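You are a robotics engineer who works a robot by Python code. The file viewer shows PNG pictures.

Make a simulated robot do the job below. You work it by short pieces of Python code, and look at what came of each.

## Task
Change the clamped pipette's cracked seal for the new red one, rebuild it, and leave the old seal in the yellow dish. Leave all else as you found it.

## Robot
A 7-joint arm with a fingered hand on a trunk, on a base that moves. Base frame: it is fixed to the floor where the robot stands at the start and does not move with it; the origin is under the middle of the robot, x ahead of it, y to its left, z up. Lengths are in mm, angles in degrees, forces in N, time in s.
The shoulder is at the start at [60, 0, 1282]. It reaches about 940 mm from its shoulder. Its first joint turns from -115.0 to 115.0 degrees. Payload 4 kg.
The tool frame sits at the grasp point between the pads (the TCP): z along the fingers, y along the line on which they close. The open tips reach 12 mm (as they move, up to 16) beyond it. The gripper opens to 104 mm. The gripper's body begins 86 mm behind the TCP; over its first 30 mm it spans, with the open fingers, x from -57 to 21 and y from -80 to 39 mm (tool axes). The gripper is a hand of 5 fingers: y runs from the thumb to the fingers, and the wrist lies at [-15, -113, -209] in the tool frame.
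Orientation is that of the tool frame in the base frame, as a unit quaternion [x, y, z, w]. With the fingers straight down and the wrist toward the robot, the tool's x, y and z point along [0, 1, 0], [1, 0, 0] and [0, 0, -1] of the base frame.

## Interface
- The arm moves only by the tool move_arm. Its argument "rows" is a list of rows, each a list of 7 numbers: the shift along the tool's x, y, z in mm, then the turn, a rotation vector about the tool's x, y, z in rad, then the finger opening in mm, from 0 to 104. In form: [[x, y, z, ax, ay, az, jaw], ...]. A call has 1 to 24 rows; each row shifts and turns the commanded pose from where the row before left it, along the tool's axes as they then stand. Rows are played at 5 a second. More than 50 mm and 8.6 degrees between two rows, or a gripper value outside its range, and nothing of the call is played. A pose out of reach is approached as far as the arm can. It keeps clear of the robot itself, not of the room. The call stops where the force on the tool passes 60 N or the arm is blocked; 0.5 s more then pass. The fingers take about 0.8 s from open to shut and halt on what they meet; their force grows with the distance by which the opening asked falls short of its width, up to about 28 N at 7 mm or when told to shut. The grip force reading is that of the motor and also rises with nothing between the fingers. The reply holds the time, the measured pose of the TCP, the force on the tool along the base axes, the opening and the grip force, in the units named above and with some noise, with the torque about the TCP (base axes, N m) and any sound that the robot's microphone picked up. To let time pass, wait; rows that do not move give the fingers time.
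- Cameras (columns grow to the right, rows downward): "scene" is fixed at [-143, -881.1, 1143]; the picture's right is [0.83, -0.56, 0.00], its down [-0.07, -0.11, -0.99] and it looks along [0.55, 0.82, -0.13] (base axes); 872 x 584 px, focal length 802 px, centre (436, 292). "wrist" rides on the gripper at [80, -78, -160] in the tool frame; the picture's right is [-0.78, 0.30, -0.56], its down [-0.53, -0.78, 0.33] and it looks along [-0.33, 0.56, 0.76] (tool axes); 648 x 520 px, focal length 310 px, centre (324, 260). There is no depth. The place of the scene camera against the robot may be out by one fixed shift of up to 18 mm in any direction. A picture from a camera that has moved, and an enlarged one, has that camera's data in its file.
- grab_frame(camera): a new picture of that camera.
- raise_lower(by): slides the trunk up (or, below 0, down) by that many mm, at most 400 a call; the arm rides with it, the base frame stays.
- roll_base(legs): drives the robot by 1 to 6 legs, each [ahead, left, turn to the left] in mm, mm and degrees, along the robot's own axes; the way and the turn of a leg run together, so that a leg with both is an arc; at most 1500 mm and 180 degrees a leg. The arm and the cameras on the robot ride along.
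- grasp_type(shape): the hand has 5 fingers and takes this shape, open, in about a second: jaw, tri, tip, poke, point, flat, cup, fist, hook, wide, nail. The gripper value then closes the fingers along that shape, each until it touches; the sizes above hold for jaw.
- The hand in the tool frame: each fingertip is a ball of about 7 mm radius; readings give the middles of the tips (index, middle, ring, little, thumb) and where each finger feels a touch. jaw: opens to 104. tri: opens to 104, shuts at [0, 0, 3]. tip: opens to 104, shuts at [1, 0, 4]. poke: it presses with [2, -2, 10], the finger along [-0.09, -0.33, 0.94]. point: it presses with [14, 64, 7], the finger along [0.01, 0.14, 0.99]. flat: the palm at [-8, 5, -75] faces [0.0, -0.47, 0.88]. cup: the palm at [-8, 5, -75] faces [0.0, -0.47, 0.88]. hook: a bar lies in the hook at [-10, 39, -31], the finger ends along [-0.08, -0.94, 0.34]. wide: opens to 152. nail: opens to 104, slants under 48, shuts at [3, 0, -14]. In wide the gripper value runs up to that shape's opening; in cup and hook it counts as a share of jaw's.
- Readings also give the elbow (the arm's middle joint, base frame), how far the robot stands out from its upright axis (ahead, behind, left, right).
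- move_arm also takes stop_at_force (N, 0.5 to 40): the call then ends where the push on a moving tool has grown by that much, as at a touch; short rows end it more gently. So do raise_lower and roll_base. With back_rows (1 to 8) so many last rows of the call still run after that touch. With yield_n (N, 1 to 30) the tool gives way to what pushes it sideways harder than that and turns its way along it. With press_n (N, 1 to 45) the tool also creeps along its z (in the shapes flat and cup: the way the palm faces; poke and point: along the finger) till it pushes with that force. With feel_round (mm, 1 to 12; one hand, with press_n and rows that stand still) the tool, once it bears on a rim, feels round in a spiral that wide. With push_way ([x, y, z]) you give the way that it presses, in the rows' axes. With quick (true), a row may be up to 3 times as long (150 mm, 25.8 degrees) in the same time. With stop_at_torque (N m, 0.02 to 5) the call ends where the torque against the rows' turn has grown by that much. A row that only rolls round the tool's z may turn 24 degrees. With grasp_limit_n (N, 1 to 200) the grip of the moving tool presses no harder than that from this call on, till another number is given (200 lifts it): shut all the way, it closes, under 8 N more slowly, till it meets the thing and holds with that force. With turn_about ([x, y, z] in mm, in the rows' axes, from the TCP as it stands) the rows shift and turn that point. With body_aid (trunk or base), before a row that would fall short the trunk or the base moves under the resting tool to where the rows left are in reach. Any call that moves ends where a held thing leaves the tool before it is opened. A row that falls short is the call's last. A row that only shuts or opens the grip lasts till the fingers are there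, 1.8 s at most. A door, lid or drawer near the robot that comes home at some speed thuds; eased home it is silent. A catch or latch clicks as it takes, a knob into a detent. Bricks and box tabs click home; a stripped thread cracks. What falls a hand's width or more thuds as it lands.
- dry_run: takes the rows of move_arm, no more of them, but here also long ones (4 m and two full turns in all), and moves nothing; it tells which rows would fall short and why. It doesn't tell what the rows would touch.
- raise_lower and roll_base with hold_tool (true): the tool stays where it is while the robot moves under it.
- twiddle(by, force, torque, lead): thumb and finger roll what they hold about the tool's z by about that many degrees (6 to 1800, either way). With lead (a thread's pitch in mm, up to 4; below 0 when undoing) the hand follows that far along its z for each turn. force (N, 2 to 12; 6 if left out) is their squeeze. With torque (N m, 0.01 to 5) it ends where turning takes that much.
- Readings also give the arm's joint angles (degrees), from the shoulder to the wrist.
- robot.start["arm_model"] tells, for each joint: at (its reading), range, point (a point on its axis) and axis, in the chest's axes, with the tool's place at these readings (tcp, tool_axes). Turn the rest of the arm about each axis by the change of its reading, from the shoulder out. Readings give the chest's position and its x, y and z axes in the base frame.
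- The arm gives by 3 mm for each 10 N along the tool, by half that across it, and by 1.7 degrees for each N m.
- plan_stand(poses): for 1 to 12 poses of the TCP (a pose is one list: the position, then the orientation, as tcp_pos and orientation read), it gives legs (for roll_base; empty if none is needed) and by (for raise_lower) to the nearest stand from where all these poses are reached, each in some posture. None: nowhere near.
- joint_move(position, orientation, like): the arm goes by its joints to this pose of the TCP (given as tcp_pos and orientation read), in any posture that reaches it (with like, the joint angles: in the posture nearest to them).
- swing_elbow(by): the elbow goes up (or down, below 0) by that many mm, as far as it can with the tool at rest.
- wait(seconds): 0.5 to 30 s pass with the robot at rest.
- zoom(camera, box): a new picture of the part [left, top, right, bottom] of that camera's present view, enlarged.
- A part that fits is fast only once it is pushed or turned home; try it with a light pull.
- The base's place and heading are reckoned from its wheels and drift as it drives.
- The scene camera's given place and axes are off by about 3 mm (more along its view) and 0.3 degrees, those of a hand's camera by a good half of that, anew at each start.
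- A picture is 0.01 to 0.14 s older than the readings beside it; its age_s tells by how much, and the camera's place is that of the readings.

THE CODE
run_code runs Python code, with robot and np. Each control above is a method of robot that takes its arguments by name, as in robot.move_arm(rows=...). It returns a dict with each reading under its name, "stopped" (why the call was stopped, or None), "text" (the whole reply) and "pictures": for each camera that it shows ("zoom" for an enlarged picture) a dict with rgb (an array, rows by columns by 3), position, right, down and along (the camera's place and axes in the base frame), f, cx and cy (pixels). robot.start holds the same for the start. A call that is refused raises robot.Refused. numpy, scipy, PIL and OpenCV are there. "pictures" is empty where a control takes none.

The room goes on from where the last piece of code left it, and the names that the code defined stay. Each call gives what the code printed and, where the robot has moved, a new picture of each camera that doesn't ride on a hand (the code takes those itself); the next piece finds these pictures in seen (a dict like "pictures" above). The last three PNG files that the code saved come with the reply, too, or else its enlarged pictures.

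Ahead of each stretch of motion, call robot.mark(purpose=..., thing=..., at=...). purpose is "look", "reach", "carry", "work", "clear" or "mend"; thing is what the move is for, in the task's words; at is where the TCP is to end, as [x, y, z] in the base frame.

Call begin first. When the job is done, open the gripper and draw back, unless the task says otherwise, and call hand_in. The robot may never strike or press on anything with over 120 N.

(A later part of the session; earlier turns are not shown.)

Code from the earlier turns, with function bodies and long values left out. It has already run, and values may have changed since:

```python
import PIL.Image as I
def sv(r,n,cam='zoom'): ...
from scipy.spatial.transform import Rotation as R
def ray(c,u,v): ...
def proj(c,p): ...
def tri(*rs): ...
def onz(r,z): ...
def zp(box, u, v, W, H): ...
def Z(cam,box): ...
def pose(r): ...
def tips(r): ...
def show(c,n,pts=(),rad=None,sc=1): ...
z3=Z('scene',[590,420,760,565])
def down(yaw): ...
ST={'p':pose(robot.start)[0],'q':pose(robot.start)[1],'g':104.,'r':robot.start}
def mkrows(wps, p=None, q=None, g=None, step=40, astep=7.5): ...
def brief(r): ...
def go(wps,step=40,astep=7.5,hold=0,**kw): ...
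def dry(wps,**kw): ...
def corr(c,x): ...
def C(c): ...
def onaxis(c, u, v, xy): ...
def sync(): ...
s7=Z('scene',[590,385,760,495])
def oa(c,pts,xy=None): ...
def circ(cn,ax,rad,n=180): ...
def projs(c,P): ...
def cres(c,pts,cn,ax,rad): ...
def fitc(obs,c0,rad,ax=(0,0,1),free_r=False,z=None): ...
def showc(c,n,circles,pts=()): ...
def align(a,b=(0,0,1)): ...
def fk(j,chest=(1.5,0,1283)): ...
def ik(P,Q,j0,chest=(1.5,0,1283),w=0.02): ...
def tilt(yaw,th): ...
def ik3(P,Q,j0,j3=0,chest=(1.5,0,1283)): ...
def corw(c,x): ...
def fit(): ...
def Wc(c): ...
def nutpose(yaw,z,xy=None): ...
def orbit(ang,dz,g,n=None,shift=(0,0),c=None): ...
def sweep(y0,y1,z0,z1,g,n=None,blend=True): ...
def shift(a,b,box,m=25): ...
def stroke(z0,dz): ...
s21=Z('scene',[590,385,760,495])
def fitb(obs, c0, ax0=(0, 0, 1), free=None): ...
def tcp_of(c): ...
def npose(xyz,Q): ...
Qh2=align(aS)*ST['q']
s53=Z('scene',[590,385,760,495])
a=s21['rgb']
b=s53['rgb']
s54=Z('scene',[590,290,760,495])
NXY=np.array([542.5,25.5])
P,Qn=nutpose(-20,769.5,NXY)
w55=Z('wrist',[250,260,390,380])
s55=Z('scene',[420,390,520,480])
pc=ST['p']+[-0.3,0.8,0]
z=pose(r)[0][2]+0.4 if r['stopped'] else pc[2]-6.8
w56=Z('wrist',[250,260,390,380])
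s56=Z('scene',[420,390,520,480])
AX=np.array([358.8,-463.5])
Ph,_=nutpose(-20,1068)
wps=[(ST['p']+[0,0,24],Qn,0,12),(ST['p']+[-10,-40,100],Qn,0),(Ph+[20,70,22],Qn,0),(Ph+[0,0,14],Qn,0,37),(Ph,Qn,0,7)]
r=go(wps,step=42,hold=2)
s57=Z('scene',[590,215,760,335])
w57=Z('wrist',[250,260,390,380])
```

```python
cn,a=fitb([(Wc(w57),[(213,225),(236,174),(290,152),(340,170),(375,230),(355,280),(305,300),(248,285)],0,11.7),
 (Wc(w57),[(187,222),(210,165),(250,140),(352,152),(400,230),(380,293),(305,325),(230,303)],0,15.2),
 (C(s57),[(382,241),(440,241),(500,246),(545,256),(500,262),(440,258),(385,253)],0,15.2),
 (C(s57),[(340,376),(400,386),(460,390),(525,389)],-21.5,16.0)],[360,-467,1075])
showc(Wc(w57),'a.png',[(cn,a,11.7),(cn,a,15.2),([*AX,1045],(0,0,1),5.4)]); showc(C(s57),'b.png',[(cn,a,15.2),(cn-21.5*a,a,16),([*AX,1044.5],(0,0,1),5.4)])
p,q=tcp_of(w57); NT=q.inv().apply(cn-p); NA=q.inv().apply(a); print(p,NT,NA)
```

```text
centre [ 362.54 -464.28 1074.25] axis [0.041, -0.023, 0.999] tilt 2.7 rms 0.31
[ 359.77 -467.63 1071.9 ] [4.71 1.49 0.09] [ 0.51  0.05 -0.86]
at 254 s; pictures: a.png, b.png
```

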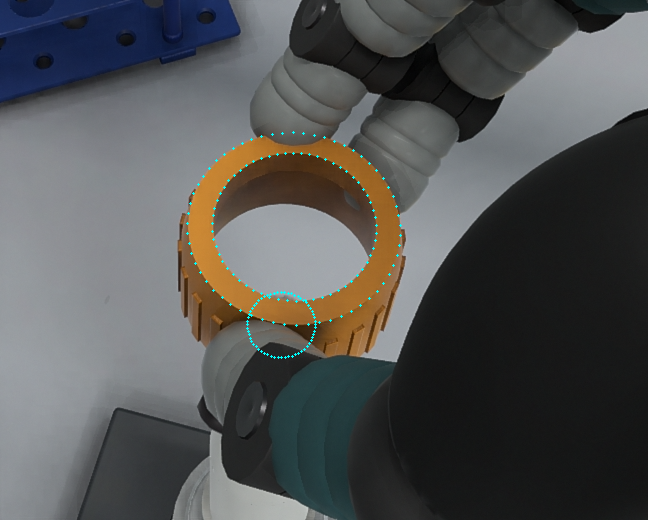

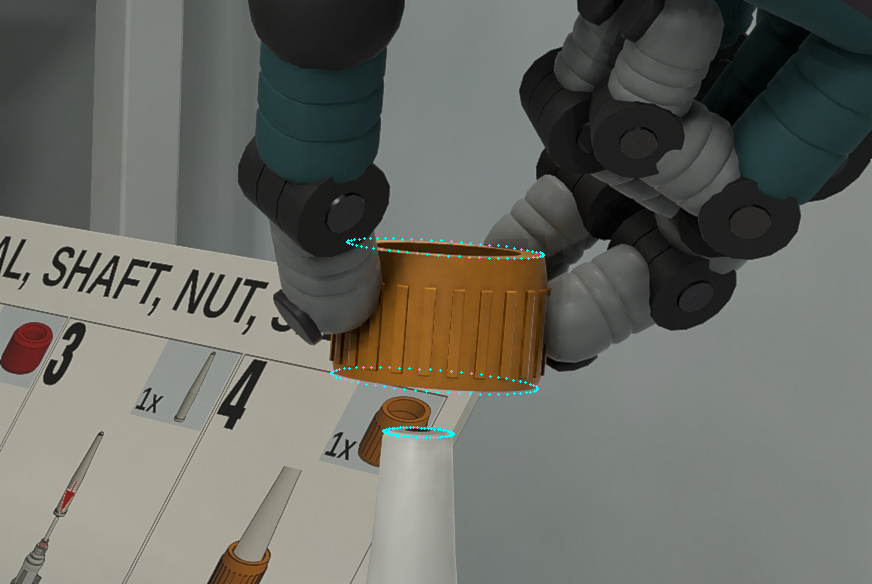

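```python
AX=np.array([358.6,-463.5])
Qn2=align(a)*ST['q']; top=ST['p']+ST['q'].apply(NT)+[-3.7,0.8,0]; pc=top-Qn2.apply(NT)
r=go([(pc+[0,0,-8],Qn2,0,4),(pc+[0,0,-72],Qn2,0,5)],stop_at_force=3); print('err',pose(r)[0]-ST['p'])
s58=Z('scene',[590,310,760,430]); show(C(s58),'b.png')
w58=Z('wrist',[250,240,390,380]); show(Wc(w58),'a.png')
p,q=tcp_of(w58); print(p+q.apply(NT))
```

```text
t 257.3 p [ 357.2 -466.8 1000. ] yaw -19.7 z [0.211, 0.47, -0.857] F [-1.2, -0.4, 0.4] T [-0.03, 0.01, -0.02] w 25.0 gf 11.9 stop None
   J [81.1, 66.2, 9.6, 71.9, -128.6, -55.8, 97.1] {'touch': [[8.5, 14.3, 4.8], [-6.9, 14.4, 5.0], None, None, [-0.1, -15.6, 2.9]], "joints allow a turn about the tool's z of": [70.0, -70.0]}
err [ 2.71 -2.11  1.19]
[ 358.13 -463.31 1002.66]
at 257 s; pictures: scene, b.png, a.png
```

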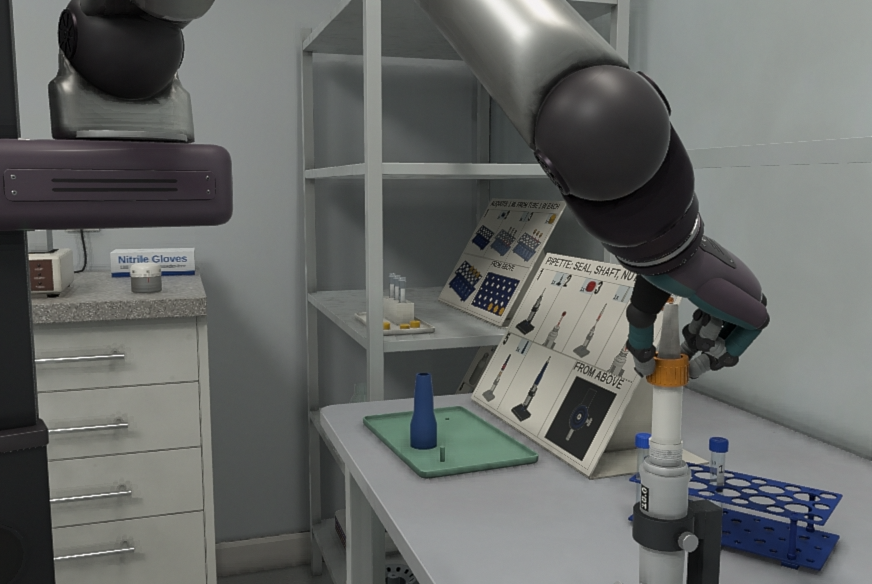

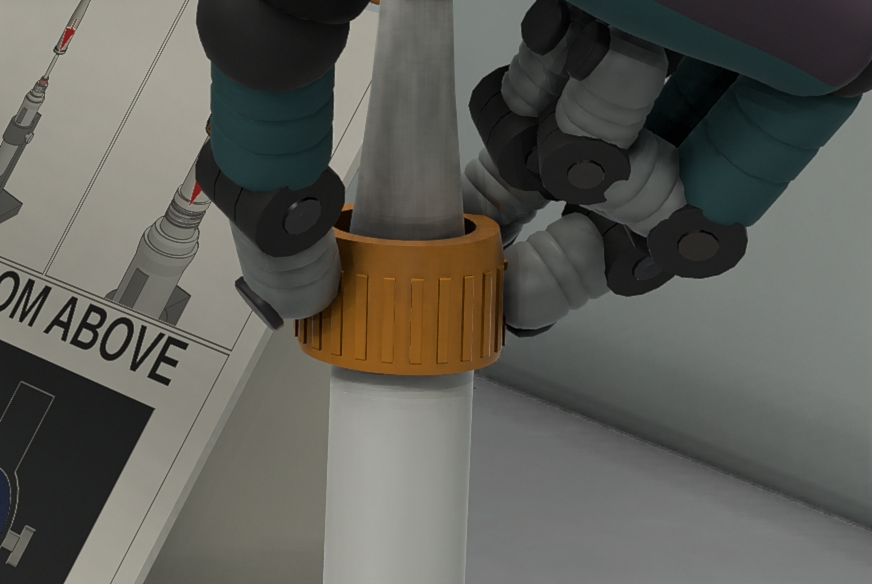

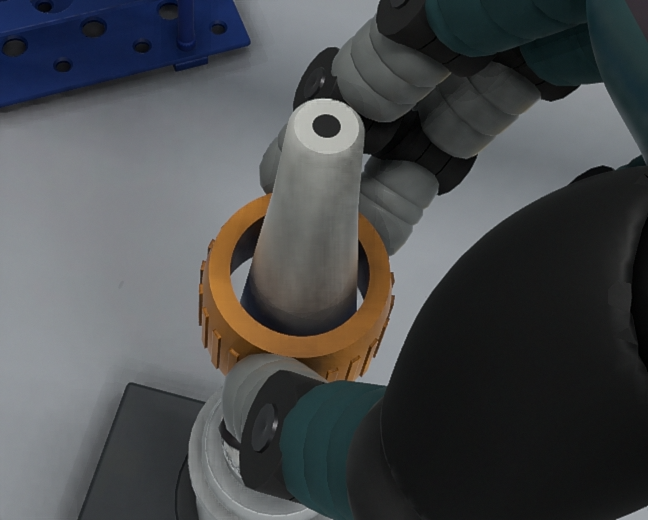

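```python
pc=ST['p']+[-0.4,-0.5,0]
r=go([(pc+[0,0,-42],Qn2,0,4),(pc+[0,0,-63],Qn2,0,1.7)],stop_at_force=4); print(r['text'][-200:])
s59=Z('scene',[590,385,760,495]); show(C(s59),'b.png')
w59=Z('wrist',[240,220,420,400]); show(Wc(w59),'a.png')
p,q=tcp_of(w59); print(p+q.apply(NT))
```

```text
t 262.4 p [ 356.5 -467.1  940.8] yaw -19.7 z [0.21, 0.469, -0.858] F [1.4, -1.9, -2.2] T [0.0, 0.03, -0.01] w 25.0 gf 11.6 stop stopped in row 23: the force on the tool changed by as much as was asked; the commanded pose now lies on the row's line, as far along as the tool got
   J [80.9, 74.2, 9.7, 67.5, -127.8, -53.8, 93.5] {'touch': [[7.9, 14.8, 4.1], [-7.0, 13.7, 4.9], None, None, [0.9, -15.1, 2.9]], "joints allow a turn about the tool's z of": [70.0, -60.0], 'stopped in row 23': "the force on the tool changed by as much as was asked; the commanded pose now lies on the row's line, as far along as the tool got"}
0009], [0.0, 1.0, 0.0019], [0.0009, -0.0019, 1.0]]
stopped in row 23: the force on the tool changed by as much as was asked; the commanded pose now lies on the row's line, as far along as the tool got
[ 359.41 -464.47  944.19]
at 262 s; pictures: scene, b.png, a.png
```

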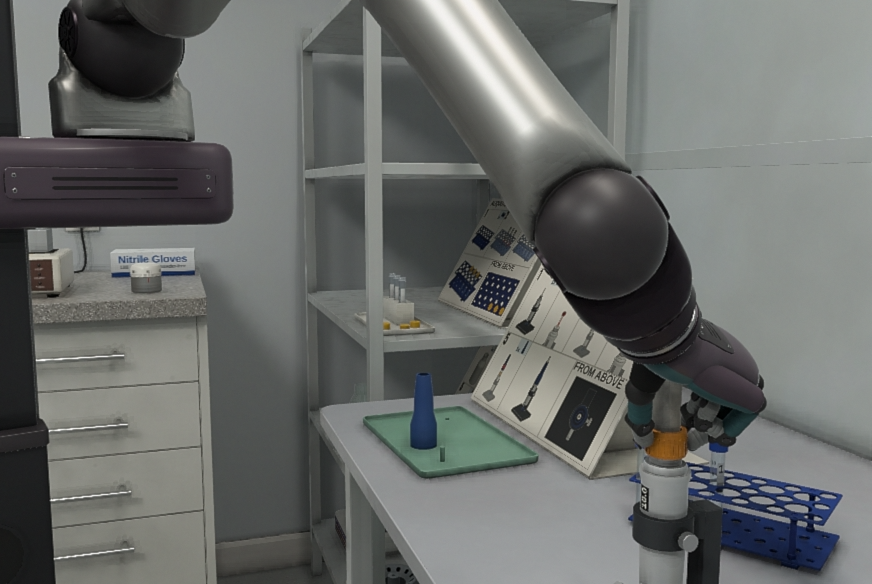

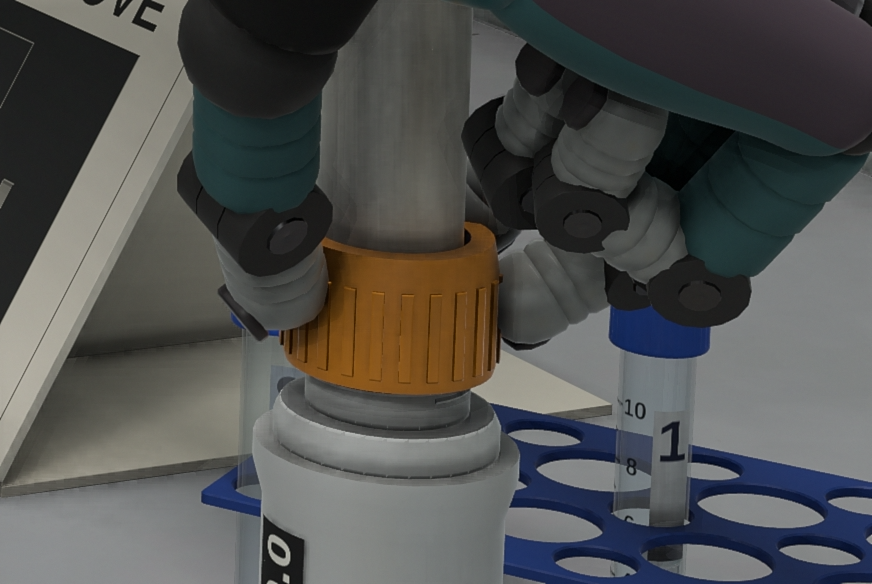

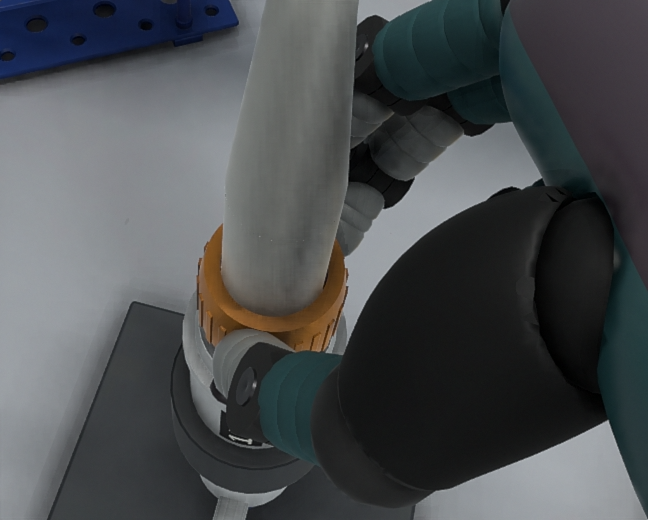

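```python
robot.mark(purpose='work',thing='screw the orange nut on',at=[359,-461,939])
ST['p']=np.array([356.6,-467.2,940.9]); ST['q']=Qn2
AX=np.array([358.8,-463.8])
w=[(ST['p']+[0,0,-1.2],Qn2,0)]; ST0=ST['p'].copy()
ST['p']=ST0+[0,0,-1.2]; w+=orbit(-165,-1.0,0,n=20); ST['p']=ST0
r=go(w,astep=8.5,stop_at_torque=0.35,grasp_limit_n=18,hold=2); print('err',pose(r)[0]-ST['p'],r['fingertips'])
s60=Z('scene',[590,385,760,495]); show(C(s60),'b.png')
w60=Z('wrist',[240,220,420,400]); show(Wc(w60),'a.png')
```

```text
t 267.5 p [ 358.9 -458.9  940.5] yaw 174.9 z [-0.083, -0.498, -0.863] F [-0.4, -2.5, 5.6] T [-0.01, 0.02, 0.01] w 22.6 gf 17.7 stop None
   J [46.3, 74.3, 12.2, 67.9, 121.6, -75.9, 9.3] {'mean force': [-1.0, -2.32, 4.82], 'touch': [[8.5, 14.4, 4.0], [-6.7, 13.9, 6.9], None, None, [2.3, -15.7, 2.9]], "joints allow a turn about the tool's z of": [190.0, -360.0]}
err [-1.15  1.05  1.8 ] [[8.9, 19.9, 3.7], [-7.9, 18.1, 4.1], [-24.9, -5.1, -64.9], [-37.3, -5.4, -69.8], [1.5, -20.1, 2.9]]
at 268 s; pictures: scene, b.png, a.png
```

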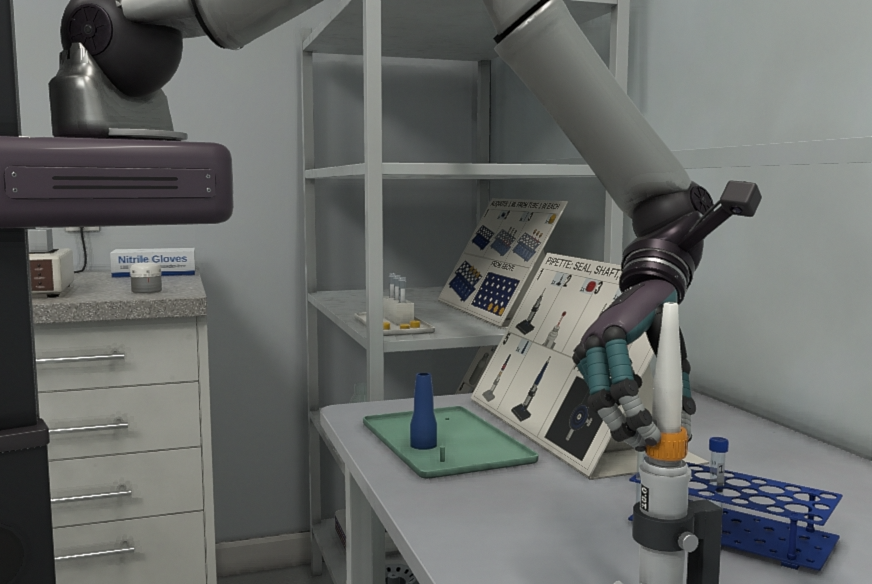

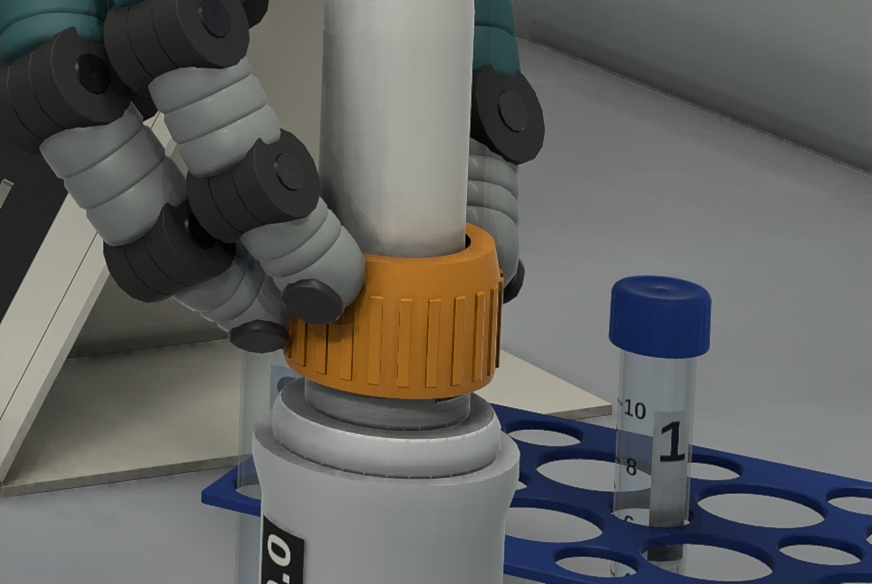

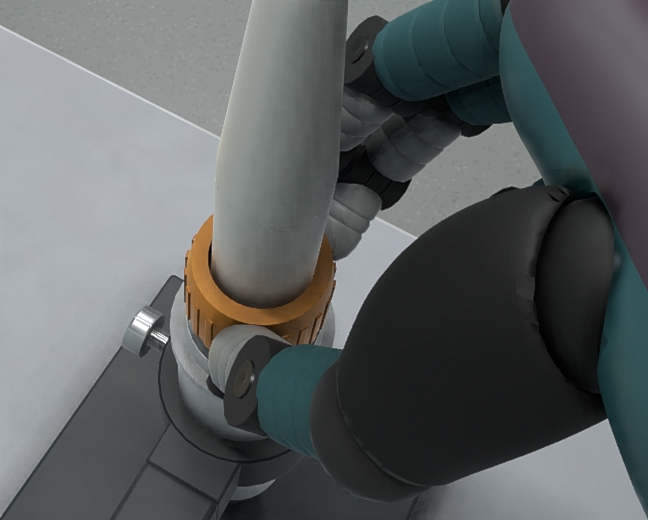

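```python
TH=32; TIPC=np.array([0.5,0,3.5]); AX=np.array([358.3,-463.8])
def nutgap(c):
    # row of nut's lower front edge in the standard zoom
    im=c['rgb'].astype(int); o=(im[...,0]-im[...,2]>60)&(im[...,0]>im[...,1]+20)
    return max(np.nonzero(o[:470,u])[0].max() for u in range(400,430) if o[:470,u].any())
def tstroke(z0,tq=0.3,lim=22,ang=165):
    r=go([(ST['p']+[0,0,0.5],ST['q'],48)]); e0=pose(r)[0]-ST['p']
    y0=np.degrees(np.arctan2(*ST['q'].apply([0,1,0])[1::-1])); y0=y0-360 if y0>90 else y0
    w=sweep(y0,-20,z0,z0,48)
    dq=ST['q']*w[0][1].inv()*R.from_rotvec([0,0,np.radians((-20-y0)/len(w))])
    w=[(P,R.from_rotvec(dq.as_rotvec()*(1-(i+1)/len(w)))*Q,g) for i,(P,Q,g) in enumerate(w)]
    r=go(w,astep=8.55,hold=1); e1=pose(r)[0]-ST['p']
    r=go([(ST['p'],ST['q'],0)],hold=1,grasp_limit_n=lim); e2=pose(r)[0]-ST['p']
    assert sum(t is not None for t in r['touch'])==3
    r=go(sweep(-20,-20-ang,z0,z0-1.0,0,n=21),astep=8.5,stop_at_torque=tq,hold=2); e3=pose(r)[0]-ST['p']
    s=Z('scene',[590,385,760,495]); show(C(s),'b.png')
    s19=Z('scene',[590,420,760,565])
    print('errs',e0,e1,e2,e3,'nut row',nutgap(s),'label',shift(z3['rgb'],s19['rgb'],(295,255,335,375)),'knob',shift(z3['rgb'],s19['rgb'],(440,445,535,540)),r['fingertips'])
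    return r
print(nutgap(s7),nutgap(s59),nutgap(s60))
r=tstroke(933.7)
w60=Z('wrist',[240,220,420,400]); show(Wc(w60),'a.png')
```

```text
423 393 398
t 269.7 p [ 359.1 -459.3  940.7] yaw 175.2 z [-0.083, -0.502, -0.861] F [1.0, -0.1, -0.3] T [0.01, -0.01, -0.03] w 48.1 gf 0.0 stop None
   J [46.3, 74.3, 12.2, 68.1, 121.4, -75.9, 9.4] {"joints allow a turn about the tool's z of": [190.0, -360.0]}
t 275.1 p [ 356.4 -465.   936.3] yaw -19.9 z [0.18, 0.5, -0.847] F [-0.4, 0.4, 0.0] T [-0.01, 0.02, 0.0] w 48.1 gf 0.1 stop None
   J [106.6, 96.5, 67.8, 66.0, -34.1, 49.5, -38.7] {"joints allow a turn about the tool's z of": [160.0, -50.0]}
t 277.2 p [ 357.4 -462.9  936.3] yaw -19.9 z [0.182, 0.5, -0.847] F [1.0, 0.7, 0.6] T [-0.05, -0.03, 0.0] w 22.9 gf 14.6 stop None
   J [106.6, 96.6, 67.8, 65.9, -34.1, 49.4, -38.8] {'mean force': [0.35, 0.07, 0.36], 'touch': [[7.4, 14.2, 2.8], [-8.4, 16.2, 3.3], None, None, [-0.1, -15.3, 2.4]], "joints allow a turn about the tool's z of": [160.0, -50.0]}
t 282.0 p [ 357.8 -462.5  935. ] yaw 175.1 z [-0.044, -0.526, -0.849] F [2.2, -8.1, 0.3] T [0.03, 0.0, 0.01] w 21.0 gf 21.7 stop None
   J [61.6, 80.7, 38.3, 70.1, 96.1, -87.7, 17.8] {'mean force': [2.73, -6.66, 0.78], 'touch': [[8.0, 14.2, 2.7], [-7.6, 15.0, 4.2], None, None, [1.0, -15.4, 3.0]], "joints allow a turn about the tool's z of": [150.0, -200.0]}
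errs [-0.95  0.65  1.5 ] [-1.12  0.94 -0.1 ] [-0.12  3.04 -0.1 ] [-0.7  -0.97 -0.4 ] nut row 402 label (1, -2, 0.96) knob (2, -2, 0.99) [[10.5, 18.6, 4.1], [-8.4, 18.8, 3.6], [-25.5, -4.1, -64.8], [-36.7, -6.3, -70.8], [0.9, -20.0, 2.9]]
at 282 s; pictures: scene, b.png, a.png
```

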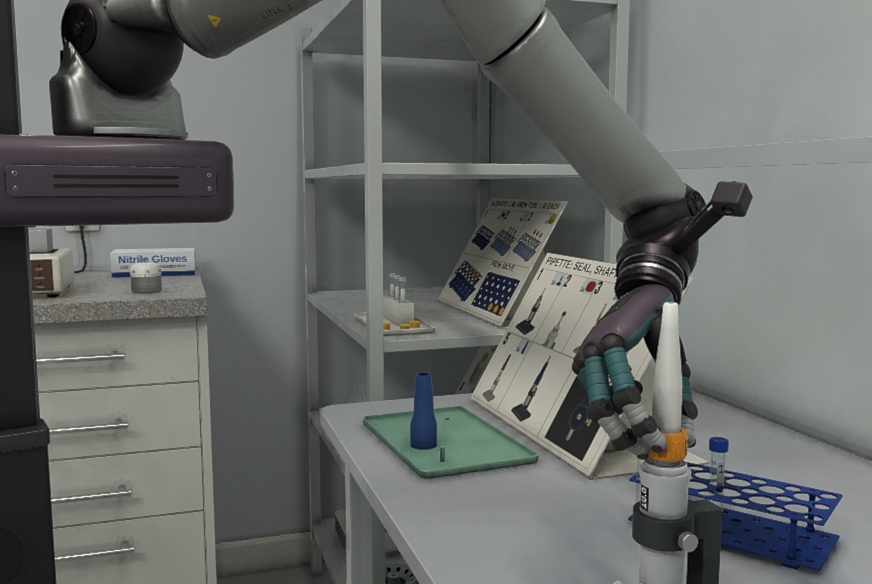

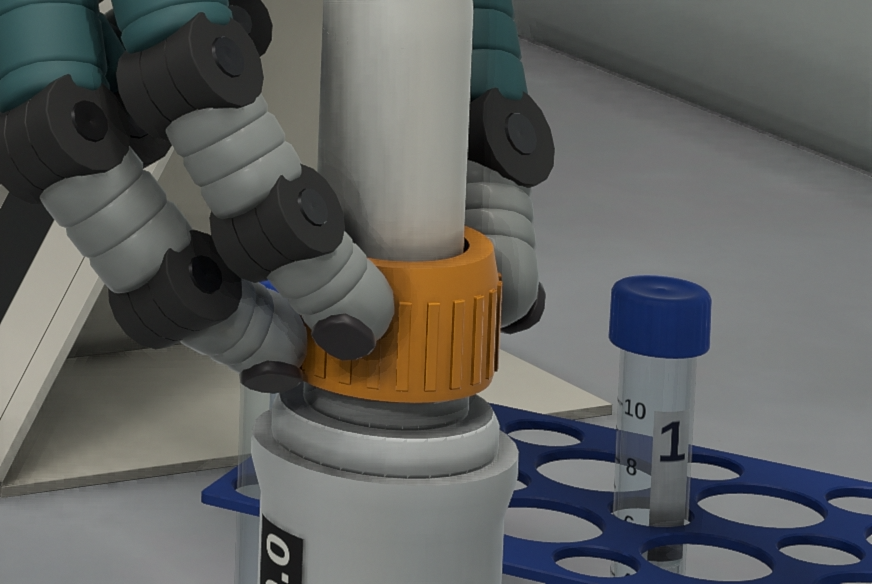

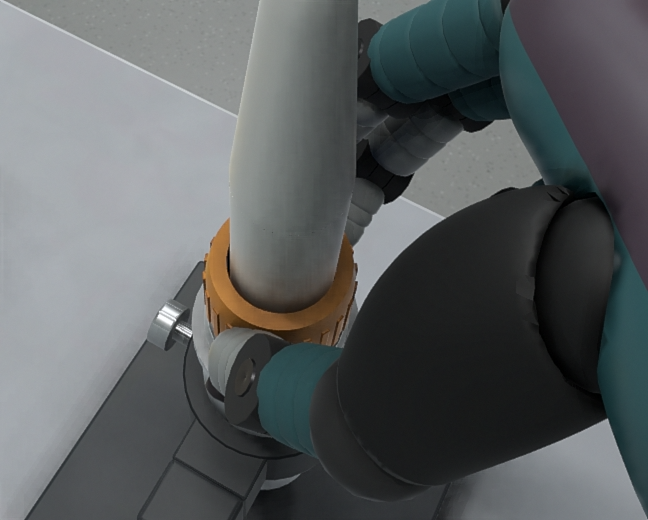

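```python
print(ST['r']['elbow'])
ST['p']=ST['p']+[-0.5,1.3,0]
r=go([(nutpose(-185,933.0)[0],ST['q'],48)]); print('err',pose(r)[0]-ST['p'])
r=robot.swing_elbow(by=60); brief(r); print(r['elbow'],'err',pose(r)[0]-ST['p'])
rows=mkrows(sweep(-185,-20,933,933,48),astep=8.55)[0]; print(robot.dry_run(rows=rows)['text'])
```

```text
[224.4, -306.0, 1341.0]
t 283.7 p [ 358.9 -461.2  935.7] yaw 175.4 z [-0.042, -0.523, -0.851] F [-0.4, 0.1, -0.4] T [0.01, 0.01, 0.01] w 48.4 gf 0.0 stop None
   J [61.7, 80.7, 38.5, 69.9, 96.0, -87.6, 17.4] {"joints allow a turn about the tool's z of": [150.0, -200.0]}
err [ 0.4   0.33 -0.  ]
t 285.0 p [ 358.8 -461.1  935.7] yaw 175.3 z [-0.041, -0.524, -0.851] F [-0.3, 0.3, -0.1] T [0.02, -0.02, -0.02] w 48.4 gf 0.0 stop None
   J [49.6, 74.3, 16.7, 70.1, 115.8, -74.8, 13.7] {'out of reach, approached as far as the arm can': 'row 1'}
[277.9, -256.8, 1379.3] err [ 0.3   0.43 -0.  ]
every row is in reach
fingertips at the last pose, as now bent (base frame): [[390.0, -467.0, 937.0], [385.0, -481.0, 927.0], [334.0, -511.0, 969.0], [327.0, -522.0, 969.0], [328.0, -453.0, 933.0]]
at 285 s; pictures: scene
```

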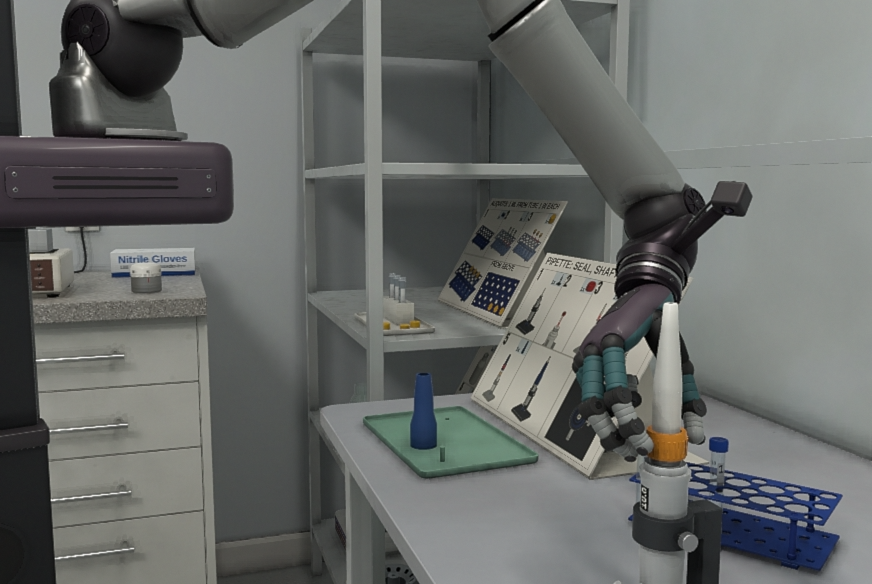

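```python
def tstroke(z0,tq=0.3,lim=22,ang=165,ys=-20):
    if ST['g']<40: r=go([(ST['p']+[0,0,0.5],ST['q'],48)])
    e0=pose(ST['r'])[0]-ST['p']
    y0=np.degrees(np.arctan2(*ST['q'].apply([0,1,0])[1::-1])); y0=y0-360 if y0>90 else y0
    r=go(sweep(y0,ys,z0,z0,48),astep=8.55,hold=1); e1=pose(r)[0]-ST['p']
    r=go([(ST['p'],ST['q'],0)],hold=1,grasp_limit_n=lim); e2=pose(r)[0]-ST['p']
    assert sum(t is not None for t in r['touch'])==3
    r=go(sweep(ys,ys-ang,z0,z0-1.0,0,n=21),astep=8.5,stop_at_torque=tq,hold=2); e3=pose(r)[0]-ST['p']
    s=Z('scene',[590,385,760,495]); show(C(s),'b.png')
    s19=Z('scene',[590,420,760,565])
    print('errs',e0,e1,e2,e3,'nut row',nutgap(s),'label',shift(z3['rgb'],s19['rgb'],(295,255,335,375)),'knob',shift(z3['rgb'],s19['rgb'],(440,445,535,540)),r['fingertips'])
    return r
robot.mark(purpose='work',thing='screw the orange nut on, third stroke',at=[358,-462,935])
ST['p']=ST['p']+[0.2,0.3,0]; AX=np.array([358.2,-463.9])
r=tstroke(932.9)
```

```text
t 290.7 p [ 356.9 -466.6  936.3] yaw -19.9 z [0.18, 0.5, -0.847] F [-1.2, -0.4, -0.4] T [-0.01, 0.0, 0.01] w 48.4 gf 0.1 stop None
   J [106.5, 97.4, 68.9, 65.2, -35.7, 50.1, -38.2] {"joints allow a turn about the tool's z of": [160.0, -50.0]}
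t 292.7 p [ 358.2 -465.4  936.2] yaw -19.8 z [0.182, 0.499, -0.847] F [1.1, 0.1, -0.2] T [-0.05, -0.04, 0.01] w 21.6 gf 21.8 stop None
   J [106.5, 97.5, 68.9, 65.3, -35.7, 50.1, -38.3] {'mean force': [0.49, 0.22, 0.12], 'touch': [[6.2, 15.5, 2.9], [-8.4, 13.8, 3.7], None, None, [-0.2, -15.9, 3.9]], "joints allow a turn about the tool's z of": [160.0, -50.0]}
t 297.5 p [ 357.9 -461.2  934.5] yaw 175.3 z [-0.043, -0.527, -0.849] F [-2.4, -2.0, 1.8] T [0.03, 0.09, 0.0] w 20.8 gf 21.8 stop None
   J [60.2, 79.8, 35.8, 70.0, 98.2, -86.2, 17.5] {'mean force': [-2.64, -0.47, 2.46], 'touch': [[7.5, 15.2, 3.9], [-6.6, 14.6, 5.4], None, None, [1.4, -14.9, 3.0]], "joints allow a turn about the tool's z of": [190.0, -200.0]}
errs [ 0.2   0.03 -0.  ] [-0.52 -0.56  0.7 ] [0.78 0.64 0.6 ] [-0.5   0.43 -0.1 ] nut row 407 label (2, -1, 0.99) knob (2, -2, 0.99) [[10.4, 17.6, 3.6], [-8.3, 17.7, 3.7], [-24.5, -4.2, -65.9], [-37.1, -5.2, -70.2], [-0.3, -20.0, 2.0]]
at 297 s; pictures: scene, b.png
```

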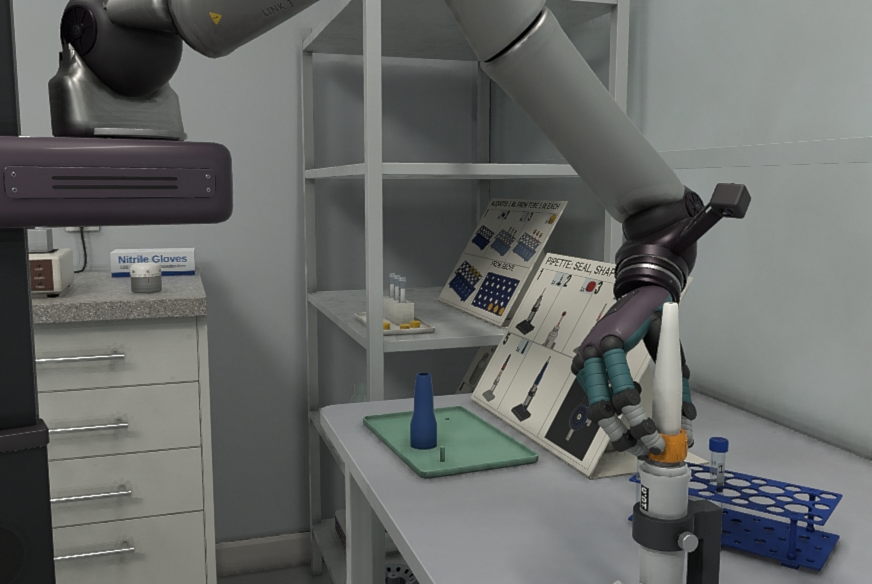

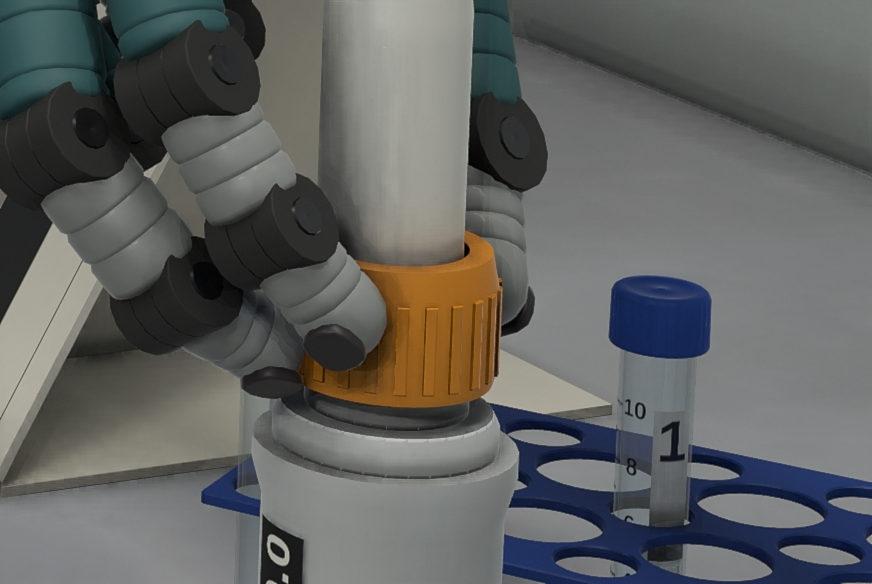

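```python
for z0 in (932.2,931.5):
    robot.mark(purpose='work',thing='screw the orange nut on',at=[358,-462,z0+2])
    r=tstroke(z0)
    F=np.array(r.get('mean force',r['force']))
    if r['stopped'] or np.linalg.norm(F[:2])>5: break
```

```text
t 299.7 p [ 358.3 -461.2  934.3] yaw 175.2 z [-0.044, -0.526, -0.849] F [-0.1, -0.4, -0.2] T [-0.02, 0.0, 0.01] w 48.1 gf 0.1 stop None
   J [60.2, 79.8, 35.9, 70.0, 98.3, -86.2, 17.4] {"joints allow a turn about the tool's z of": [190.0, -200.0]}
t 305.0 p [ 356.6 -466.3  933.8] yaw -19.7 z [0.178, 0.501, -0.847] F [1.1, 0.3, 0.2] T [0.02, -0.05, 0.04] w 48.1 gf 0.1 stop None
   J [106.3, 97.7, 68.7, 64.8, -35.6, 50.2, -38.6] {"joints allow a turn about the tool's z of": [160.0, -50.0]}
t 307.5 p [ 357.1 -466.1  933.5] yaw -19.7 z [0.179, 0.5, -0.847] F [0.8, 0.3, 0.2] T [-0.02, -0.05, 0.01] w 23.9 gf 14.9 stop None
   J [106.3, 97.7, 68.8, 64.8, -35.6, 50.1, -38.6] {'mean force': [0.9, 0.31, -0.02], 'touch': [[6.8, 13.9, 2.9], [-7.8, 13.5, 4.3], None, None, [0.3, -16.7, 1.4]], "joints allow a turn about the tool's z of": [160.0, -50.0]}
t 312.3 p [ 356.9 -461.7  932.8] yaw 175.2 z [-0.05, -0.525, -0.85] F [-1.8, -5.2, 0.6] T [-0.03, 0.07, 0.01] w 21.6 gf 21.4 stop None
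   J [60.6, 80.3, 36.6, 69.7, 97.6, -86.9, 17.3] {'mean force': [-1.96, -3.89, 1.72], 'touch': [[7.7, 13.8, 3.2], [-7.5, 14.1, 4.0], None, None, [-0.1, -15.7, 1.3]], "joints allow a turn about the tool's z of": [190.0, -200.0]}
errs [-0.1   0.43 -0.8 ] [-0.82 -0.26 -1.1 ] [-0.32 -0.06 -1.4 ] [-1.5  -0.07 -1.1 ] nut row 411 label (2, -1, 0.99) knob (2, -2, 0.99) [[8.1, 17.5, 4.3], [-8.8, 18.4, 4.4], [-24.7, -3.8, -65.8], [-37.5, -5.1, -71.5], [0.7, -20.8, 2.9]]
t 314.2 p [ 358.4 -461.3  932.5] yaw 175.6 z [-0.044, -0.526, -0.849] F [0.4, 0.2, -0.7] T [0.0, -0.03, 0.01] w 48.5 gf 0.0 stop None
   J [60.5, 80.4, 36.6, 69.6, 97.4, -86.7, 17.2] {"joints allow a turn about the tool's z of": [190.0, -200.0]}
t 319.0 p [ 355.6 -465.7  934.1] yaw -19.6 z [0.179, 0.503, -0.846] F [0.2, -0.4, -0.1] T [-0.01, -0.03, 0.02] w 48.4 gf 0.2 stop None
   J [106.6, 97.4, 69.1, 65.4, -35.8, 50.4, -38.2] {"joints allow a turn about the tool's z of": [160.0, -50.0]}
t 321.1 p [ 355.9 -465.4  933.9] yaw -19.6 z [0.179, 0.503, -0.846] F [0.7, 0.0, 0.3] T [0.0, -0.01, 0.03] w 24.9 gf 15.3 stop None
   J [106.7, 97.4, 69.1, 65.4, -35.8, 50.3, -38.2] {'mean force': [0.45, -0.01, 0.13], 'touch': [[7.1, 14.6, 2.8], [-6.8, 15.1, 3.7], None, None, [1.3, -14.8, 2.6]], "joints allow a turn about the tool's z of": [160.0, -50.0]}
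t 325.9 p [ 359.1 -462.3  931.9] yaw 175.7 z [-0.043, -0.528, -0.848] F [0.7, -4.2, 2.5] T [0.05, 0.03, 0.03] w 23.2 gf 21.5 stop None
   J [60.8, 80.5, 37.0, 69.9, 96.7, -86.8, 17.4] {'mean force': [-0.01, -2.56, 2.9], 'touch': [[6.5, 15.0, 2.9], [-6.4, 14.4, 5.4], None, None, [0.9, -13.9, 3.0]], "joints allow a turn about the tool's z of": [150.0, -200.0]}
errs [ 0.    0.33 -1.9 ] [-1.82  0.34 -0.1 ] [-1.52  0.64 -0.3 ] [ 0.7  -0.67 -1.3 ] nut row 415 label (2, -1, 0.98) knob (2, -2, 0.99) [[9.5, 17.9, 4.7], [-9.7, 19.0, 3.0], [-25.2, -3.5, -66.8], [-37.3, -6.3, -70.7], [0.7, -20.5, 3.3]]
at 326 s; pictures: scene, b.png
```

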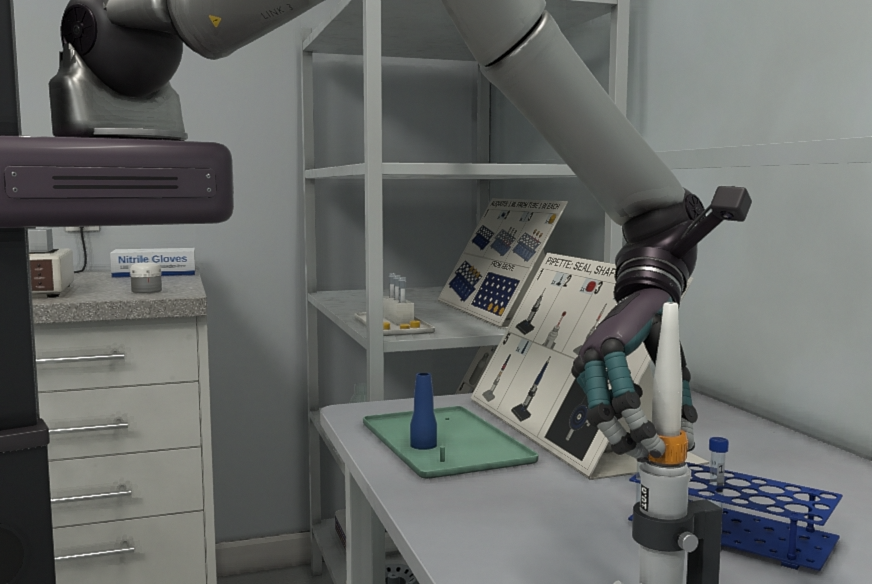

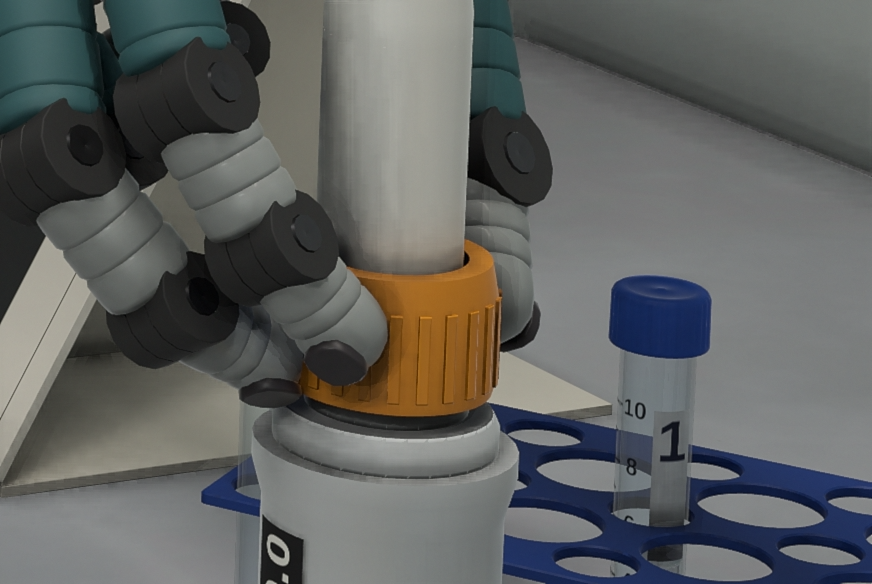

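```python
robot.mark(purpose='work',thing='screw the orange nut on',at=[358,-462,933])
AX=np.array([358.2,-464.3])
r=tstroke(931.4,tq=0.25)
```

```text
t 328.4 p [ 359.8 -461.3  931.9] yaw 175.4 z [-0.043, -0.527, -0.849] F [0.4, 0.6, -0.4] T [0.01, -0.03, 0.01] w 48.8 gf 0.1 stop None
   J [60.8, 80.7, 37.1, 69.6, 96.9, -86.9, 17.4] {"joints allow a turn about the tool's z of": [190.0, -200.0]}
t 333.2 p [ 357.9 -465.2  932. ] yaw -19.3 z [0.178, 0.503, -0.846] F [1.0, -1.0, 0.6] T [0.03, -0.01, 0.01] w 48.6 gf 0.1 stop None
   J [106.5, 98.7, 69.8, 64.5, -36.9, 50.8, -38.7] {"joints allow a turn about the tool's z of": [160.0, -50.0]}
t 335.1 p [ 358.4 -465.1  931.5] yaw -19.4 z [0.177, 0.504, -0.845] F [1.2, 0.7, -0.1] T [-0.02, 0.02, -0.04] w 23.7 gf 21.0 stop None
   J [106.5, 98.7, 69.7, 64.6, -36.9, 50.7, -38.6] {'mean force': [0.33, -0.07, -0.02], 'touch': [[7.7, 14.5, 3.1], [-7.6, 15.4, 3.7], None, None, [-1.7, -16.4, 1.5]], "joints allow a turn about the tool's z of": [160.0, -50.0]}
t 339.9 p [ 358.2 -461.   930.3] yaw 175.6 z [-0.04, -0.523, -0.852] F [-1.5, -6.7, 3.1] T [-0.01, 0.01, 0.03] w 22.2 gf 22.0 stop None
   J [61.1, 80.8, 37.5, 69.8, 96.5, -87.1, 17.4] {'mean force': [-1.73, -7.15, 3.04], 'touch': [[7.7, 13.5, 3.3], [-7.8, 15.5, 3.9], None, None, [-0.2, -15.9, 2.0]], "joints allow a turn about the tool's z of": [150.0, -200.0]}
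errs [ 1.4   0.33 -1.8 ] [ 0.48  1.24 -2.1 ] [ 0.98  1.34 -2.6 ] [-0.2   1.03 -2.8 ] nut row 416 label (0, -3, 0.97) knob (0, -4, 0.99) [[9.0, 18.5, 3.7], [-8.7, 19.2, 2.8], [-25.4, -4.3, -65.9], [-37.1, -5.0, -71.6], [-0.3, -20.5, 2.6]]
at 340 s; pictures: scene, b.png
```

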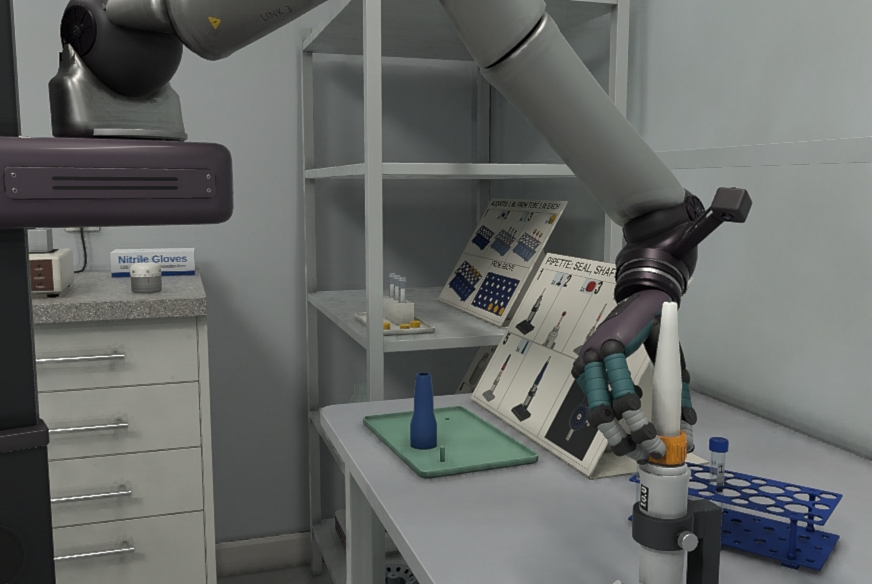

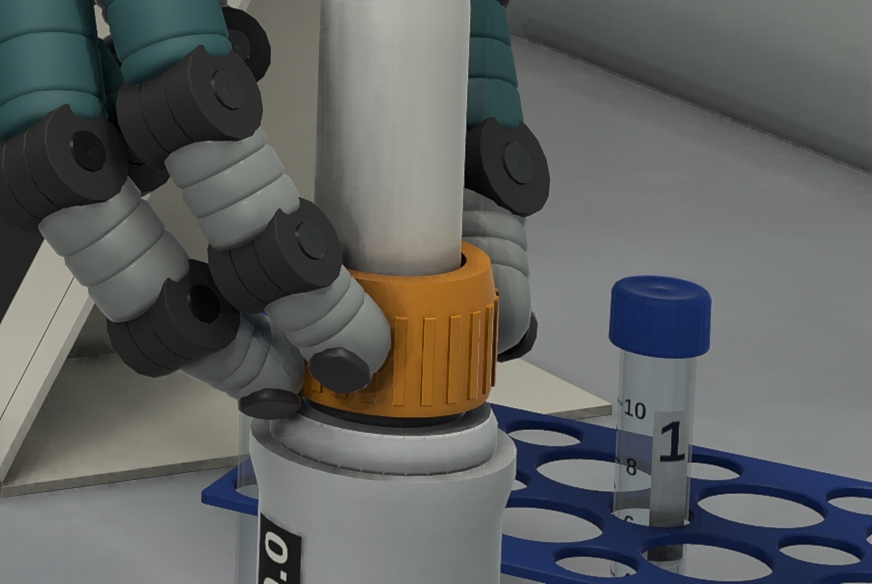

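```python
robot.mark(purpose='work',thing='tighten the orange nut',at=[358,-462,933])
ST['p']=ST['p']+[0.5,1.9,-2.4]; AX=np.array([358.2,-464.0])
r=go([(nutpose(-185,929.5)[0],ST['q'],48)]); print('err',pose(r)[0]-ST['p'])
r=go(sweep(-185,-20,929.5,930.5,48),astep=8.55,hold=1); print('err',pose(r)[0]-ST['p'])
r=go([(ST['p'],ST['q'],0)],hold=1,grasp_limit_n=27); print('err',pose(r)[0]-ST['p'])
s=Z('scene',[590,385,760,495]); print(nutgap(s))
assert sum(t is not None for t in r['touch'])==3
r=go(sweep(-20,-140,930.5,930.0,0,n=24),astep=8.5,stop_at_torque=0.3); print(r['text'])
s=Z('scene',[590,385,760,495]); show(C(s),'b.png'); s19=Z('scene',[590,420,760,565])
print('label',shift(z3['rgb'],s19['rgb'],(295,255,335,375)),'knob',shift(z3['rgb'],s19['rgb'],(440,445,535,540)))
w61=Z('wrist',[240,220,420,400]); show(Wc(w61),'a.png')
```

```text
t 341.0 p [ 359.6 -462.3  930.9] yaw 175.7 z [-0.04, -0.528, -0.849] F [-0.2, 0.2, 0.0] T [0.0, -0.02, 0.01] w 47.8 gf 0.2 stop None
   J [61.1, 80.7, 37.5, 69.8, 96.4, -87.0, 17.5] {"joints allow a turn about the tool's z of": [150.0, -200.0]}
err [ 1.2  -0.57 -1.3 ]
t 345.8 p [ 356.2 -466.9  931.6] yaw -19.3 z [0.176, 0.502, -0.847] F [0.0, -0.3, -0.3] T [-0.02, -0.01, -0.01] w 48.2 gf 0.1 stop None
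   J [106.2, 98.6, 69.4, 63.9, -36.4, 51.0, -39.1] {"joints allow a turn about the tool's z of": [160.0, -50.0]}
err [-1.22 -0.76 -1.6 ]
t 347.8 p [ 356.3 -467.2  931.3] yaw -19.5 z [0.176, 0.501, -0.848] F [-0.1, -0.1, -0.2] T [0.03, 0.09, 0.0] w 21.6 gf 27.0 stop None
   J [106.1, 98.6, 69.3, 63.9, -36.5, 50.8, -39.0] {'mean force': [0.48, 0.03, 0.07], 'touch': [[8.8, 14.3, 3.9], [-5.6, 15.3, 6.9], None, None, [-0.6, -15.2, 3.4]], "joints allow a turn about the tool's z of": [160.0, -50.0]}
err [-1.12 -1.06 -1.9 ]
419
t 352.7 p [ 354.9 -461.7  931.6] yaw -121.1 z [0.455, -0.271, -0.848] F [-1.5, 3.7, -0.1] T [0.03, 0.03, 0.23] w 21.5 gf 27.1 stop stopped in row 22: the torque grew by the amount asked; the commanded pose is now the measured one
   J [73.3, 67.8, 26.2, 104.3, 43.1, -52.0, 12.4] {'touch': [[8.3, 15.8, 2.8], [-8.1, 14.9, 7.3], None, None, [-1.6, -15.3, 2.6]], "joints allow a turn about the tool's z of": [200.0, -360.0], 'stopped in row 22': 'the torque grew by the amount asked; the commanded pose is now the measured one'}
time_s: 352.7
tcp_pos: [354.9, -461.7, 931.6]
orientation: [0.926, -0.258, 0.266, 0.072]
force: [-1.5, 3.7, -0.1]
ft_torque: [0.03, 0.03, 0.23]
grip_width: 21.5
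grasp_force: 27.1
shape: tri
fingertips: [[8.7, 18.7, 4.7], [-10.8, 17.2, 2.9], [-25.0, -4.0, -65.6], [-37.0, -5.1, -70.6], [-3.4, -18.3, 2.6]]
touch: [[8.3, 15.8, 2.8], [-8.1, 14.9, 7.3], -, -, [-1.6, -15.3, 2.6]]
joint angles: [73.3, 67.8, 26.2, 104.3, 43.1, -52.0, 12.4]
elbow: [152.2, -308.6, 1416.4]
joints allow a turn about the tool's z of: [200.0, -360.0]
trunk travel left (down, up): [-865.0, 125.0]
robot x, y, heading: [1.8, 0.9, -0.2]
stands out: [376.0, 276.0, 276.0, 503.0]
chest position: [0.4, -1.3, 1285.2]
chest axes: [[1.0, -0.0002, -0.0004], [0.0002, 1.0, 0.0009], [0.0004, -0.0009, 1.0]]
stopped in row 22: the torque grew by the amount asked; the commanded pose is now the measured one
label (2, -1, 0.98) knob (2, -2, 0.99)
at 353 s; pictures: scene, b.png, a.png
```

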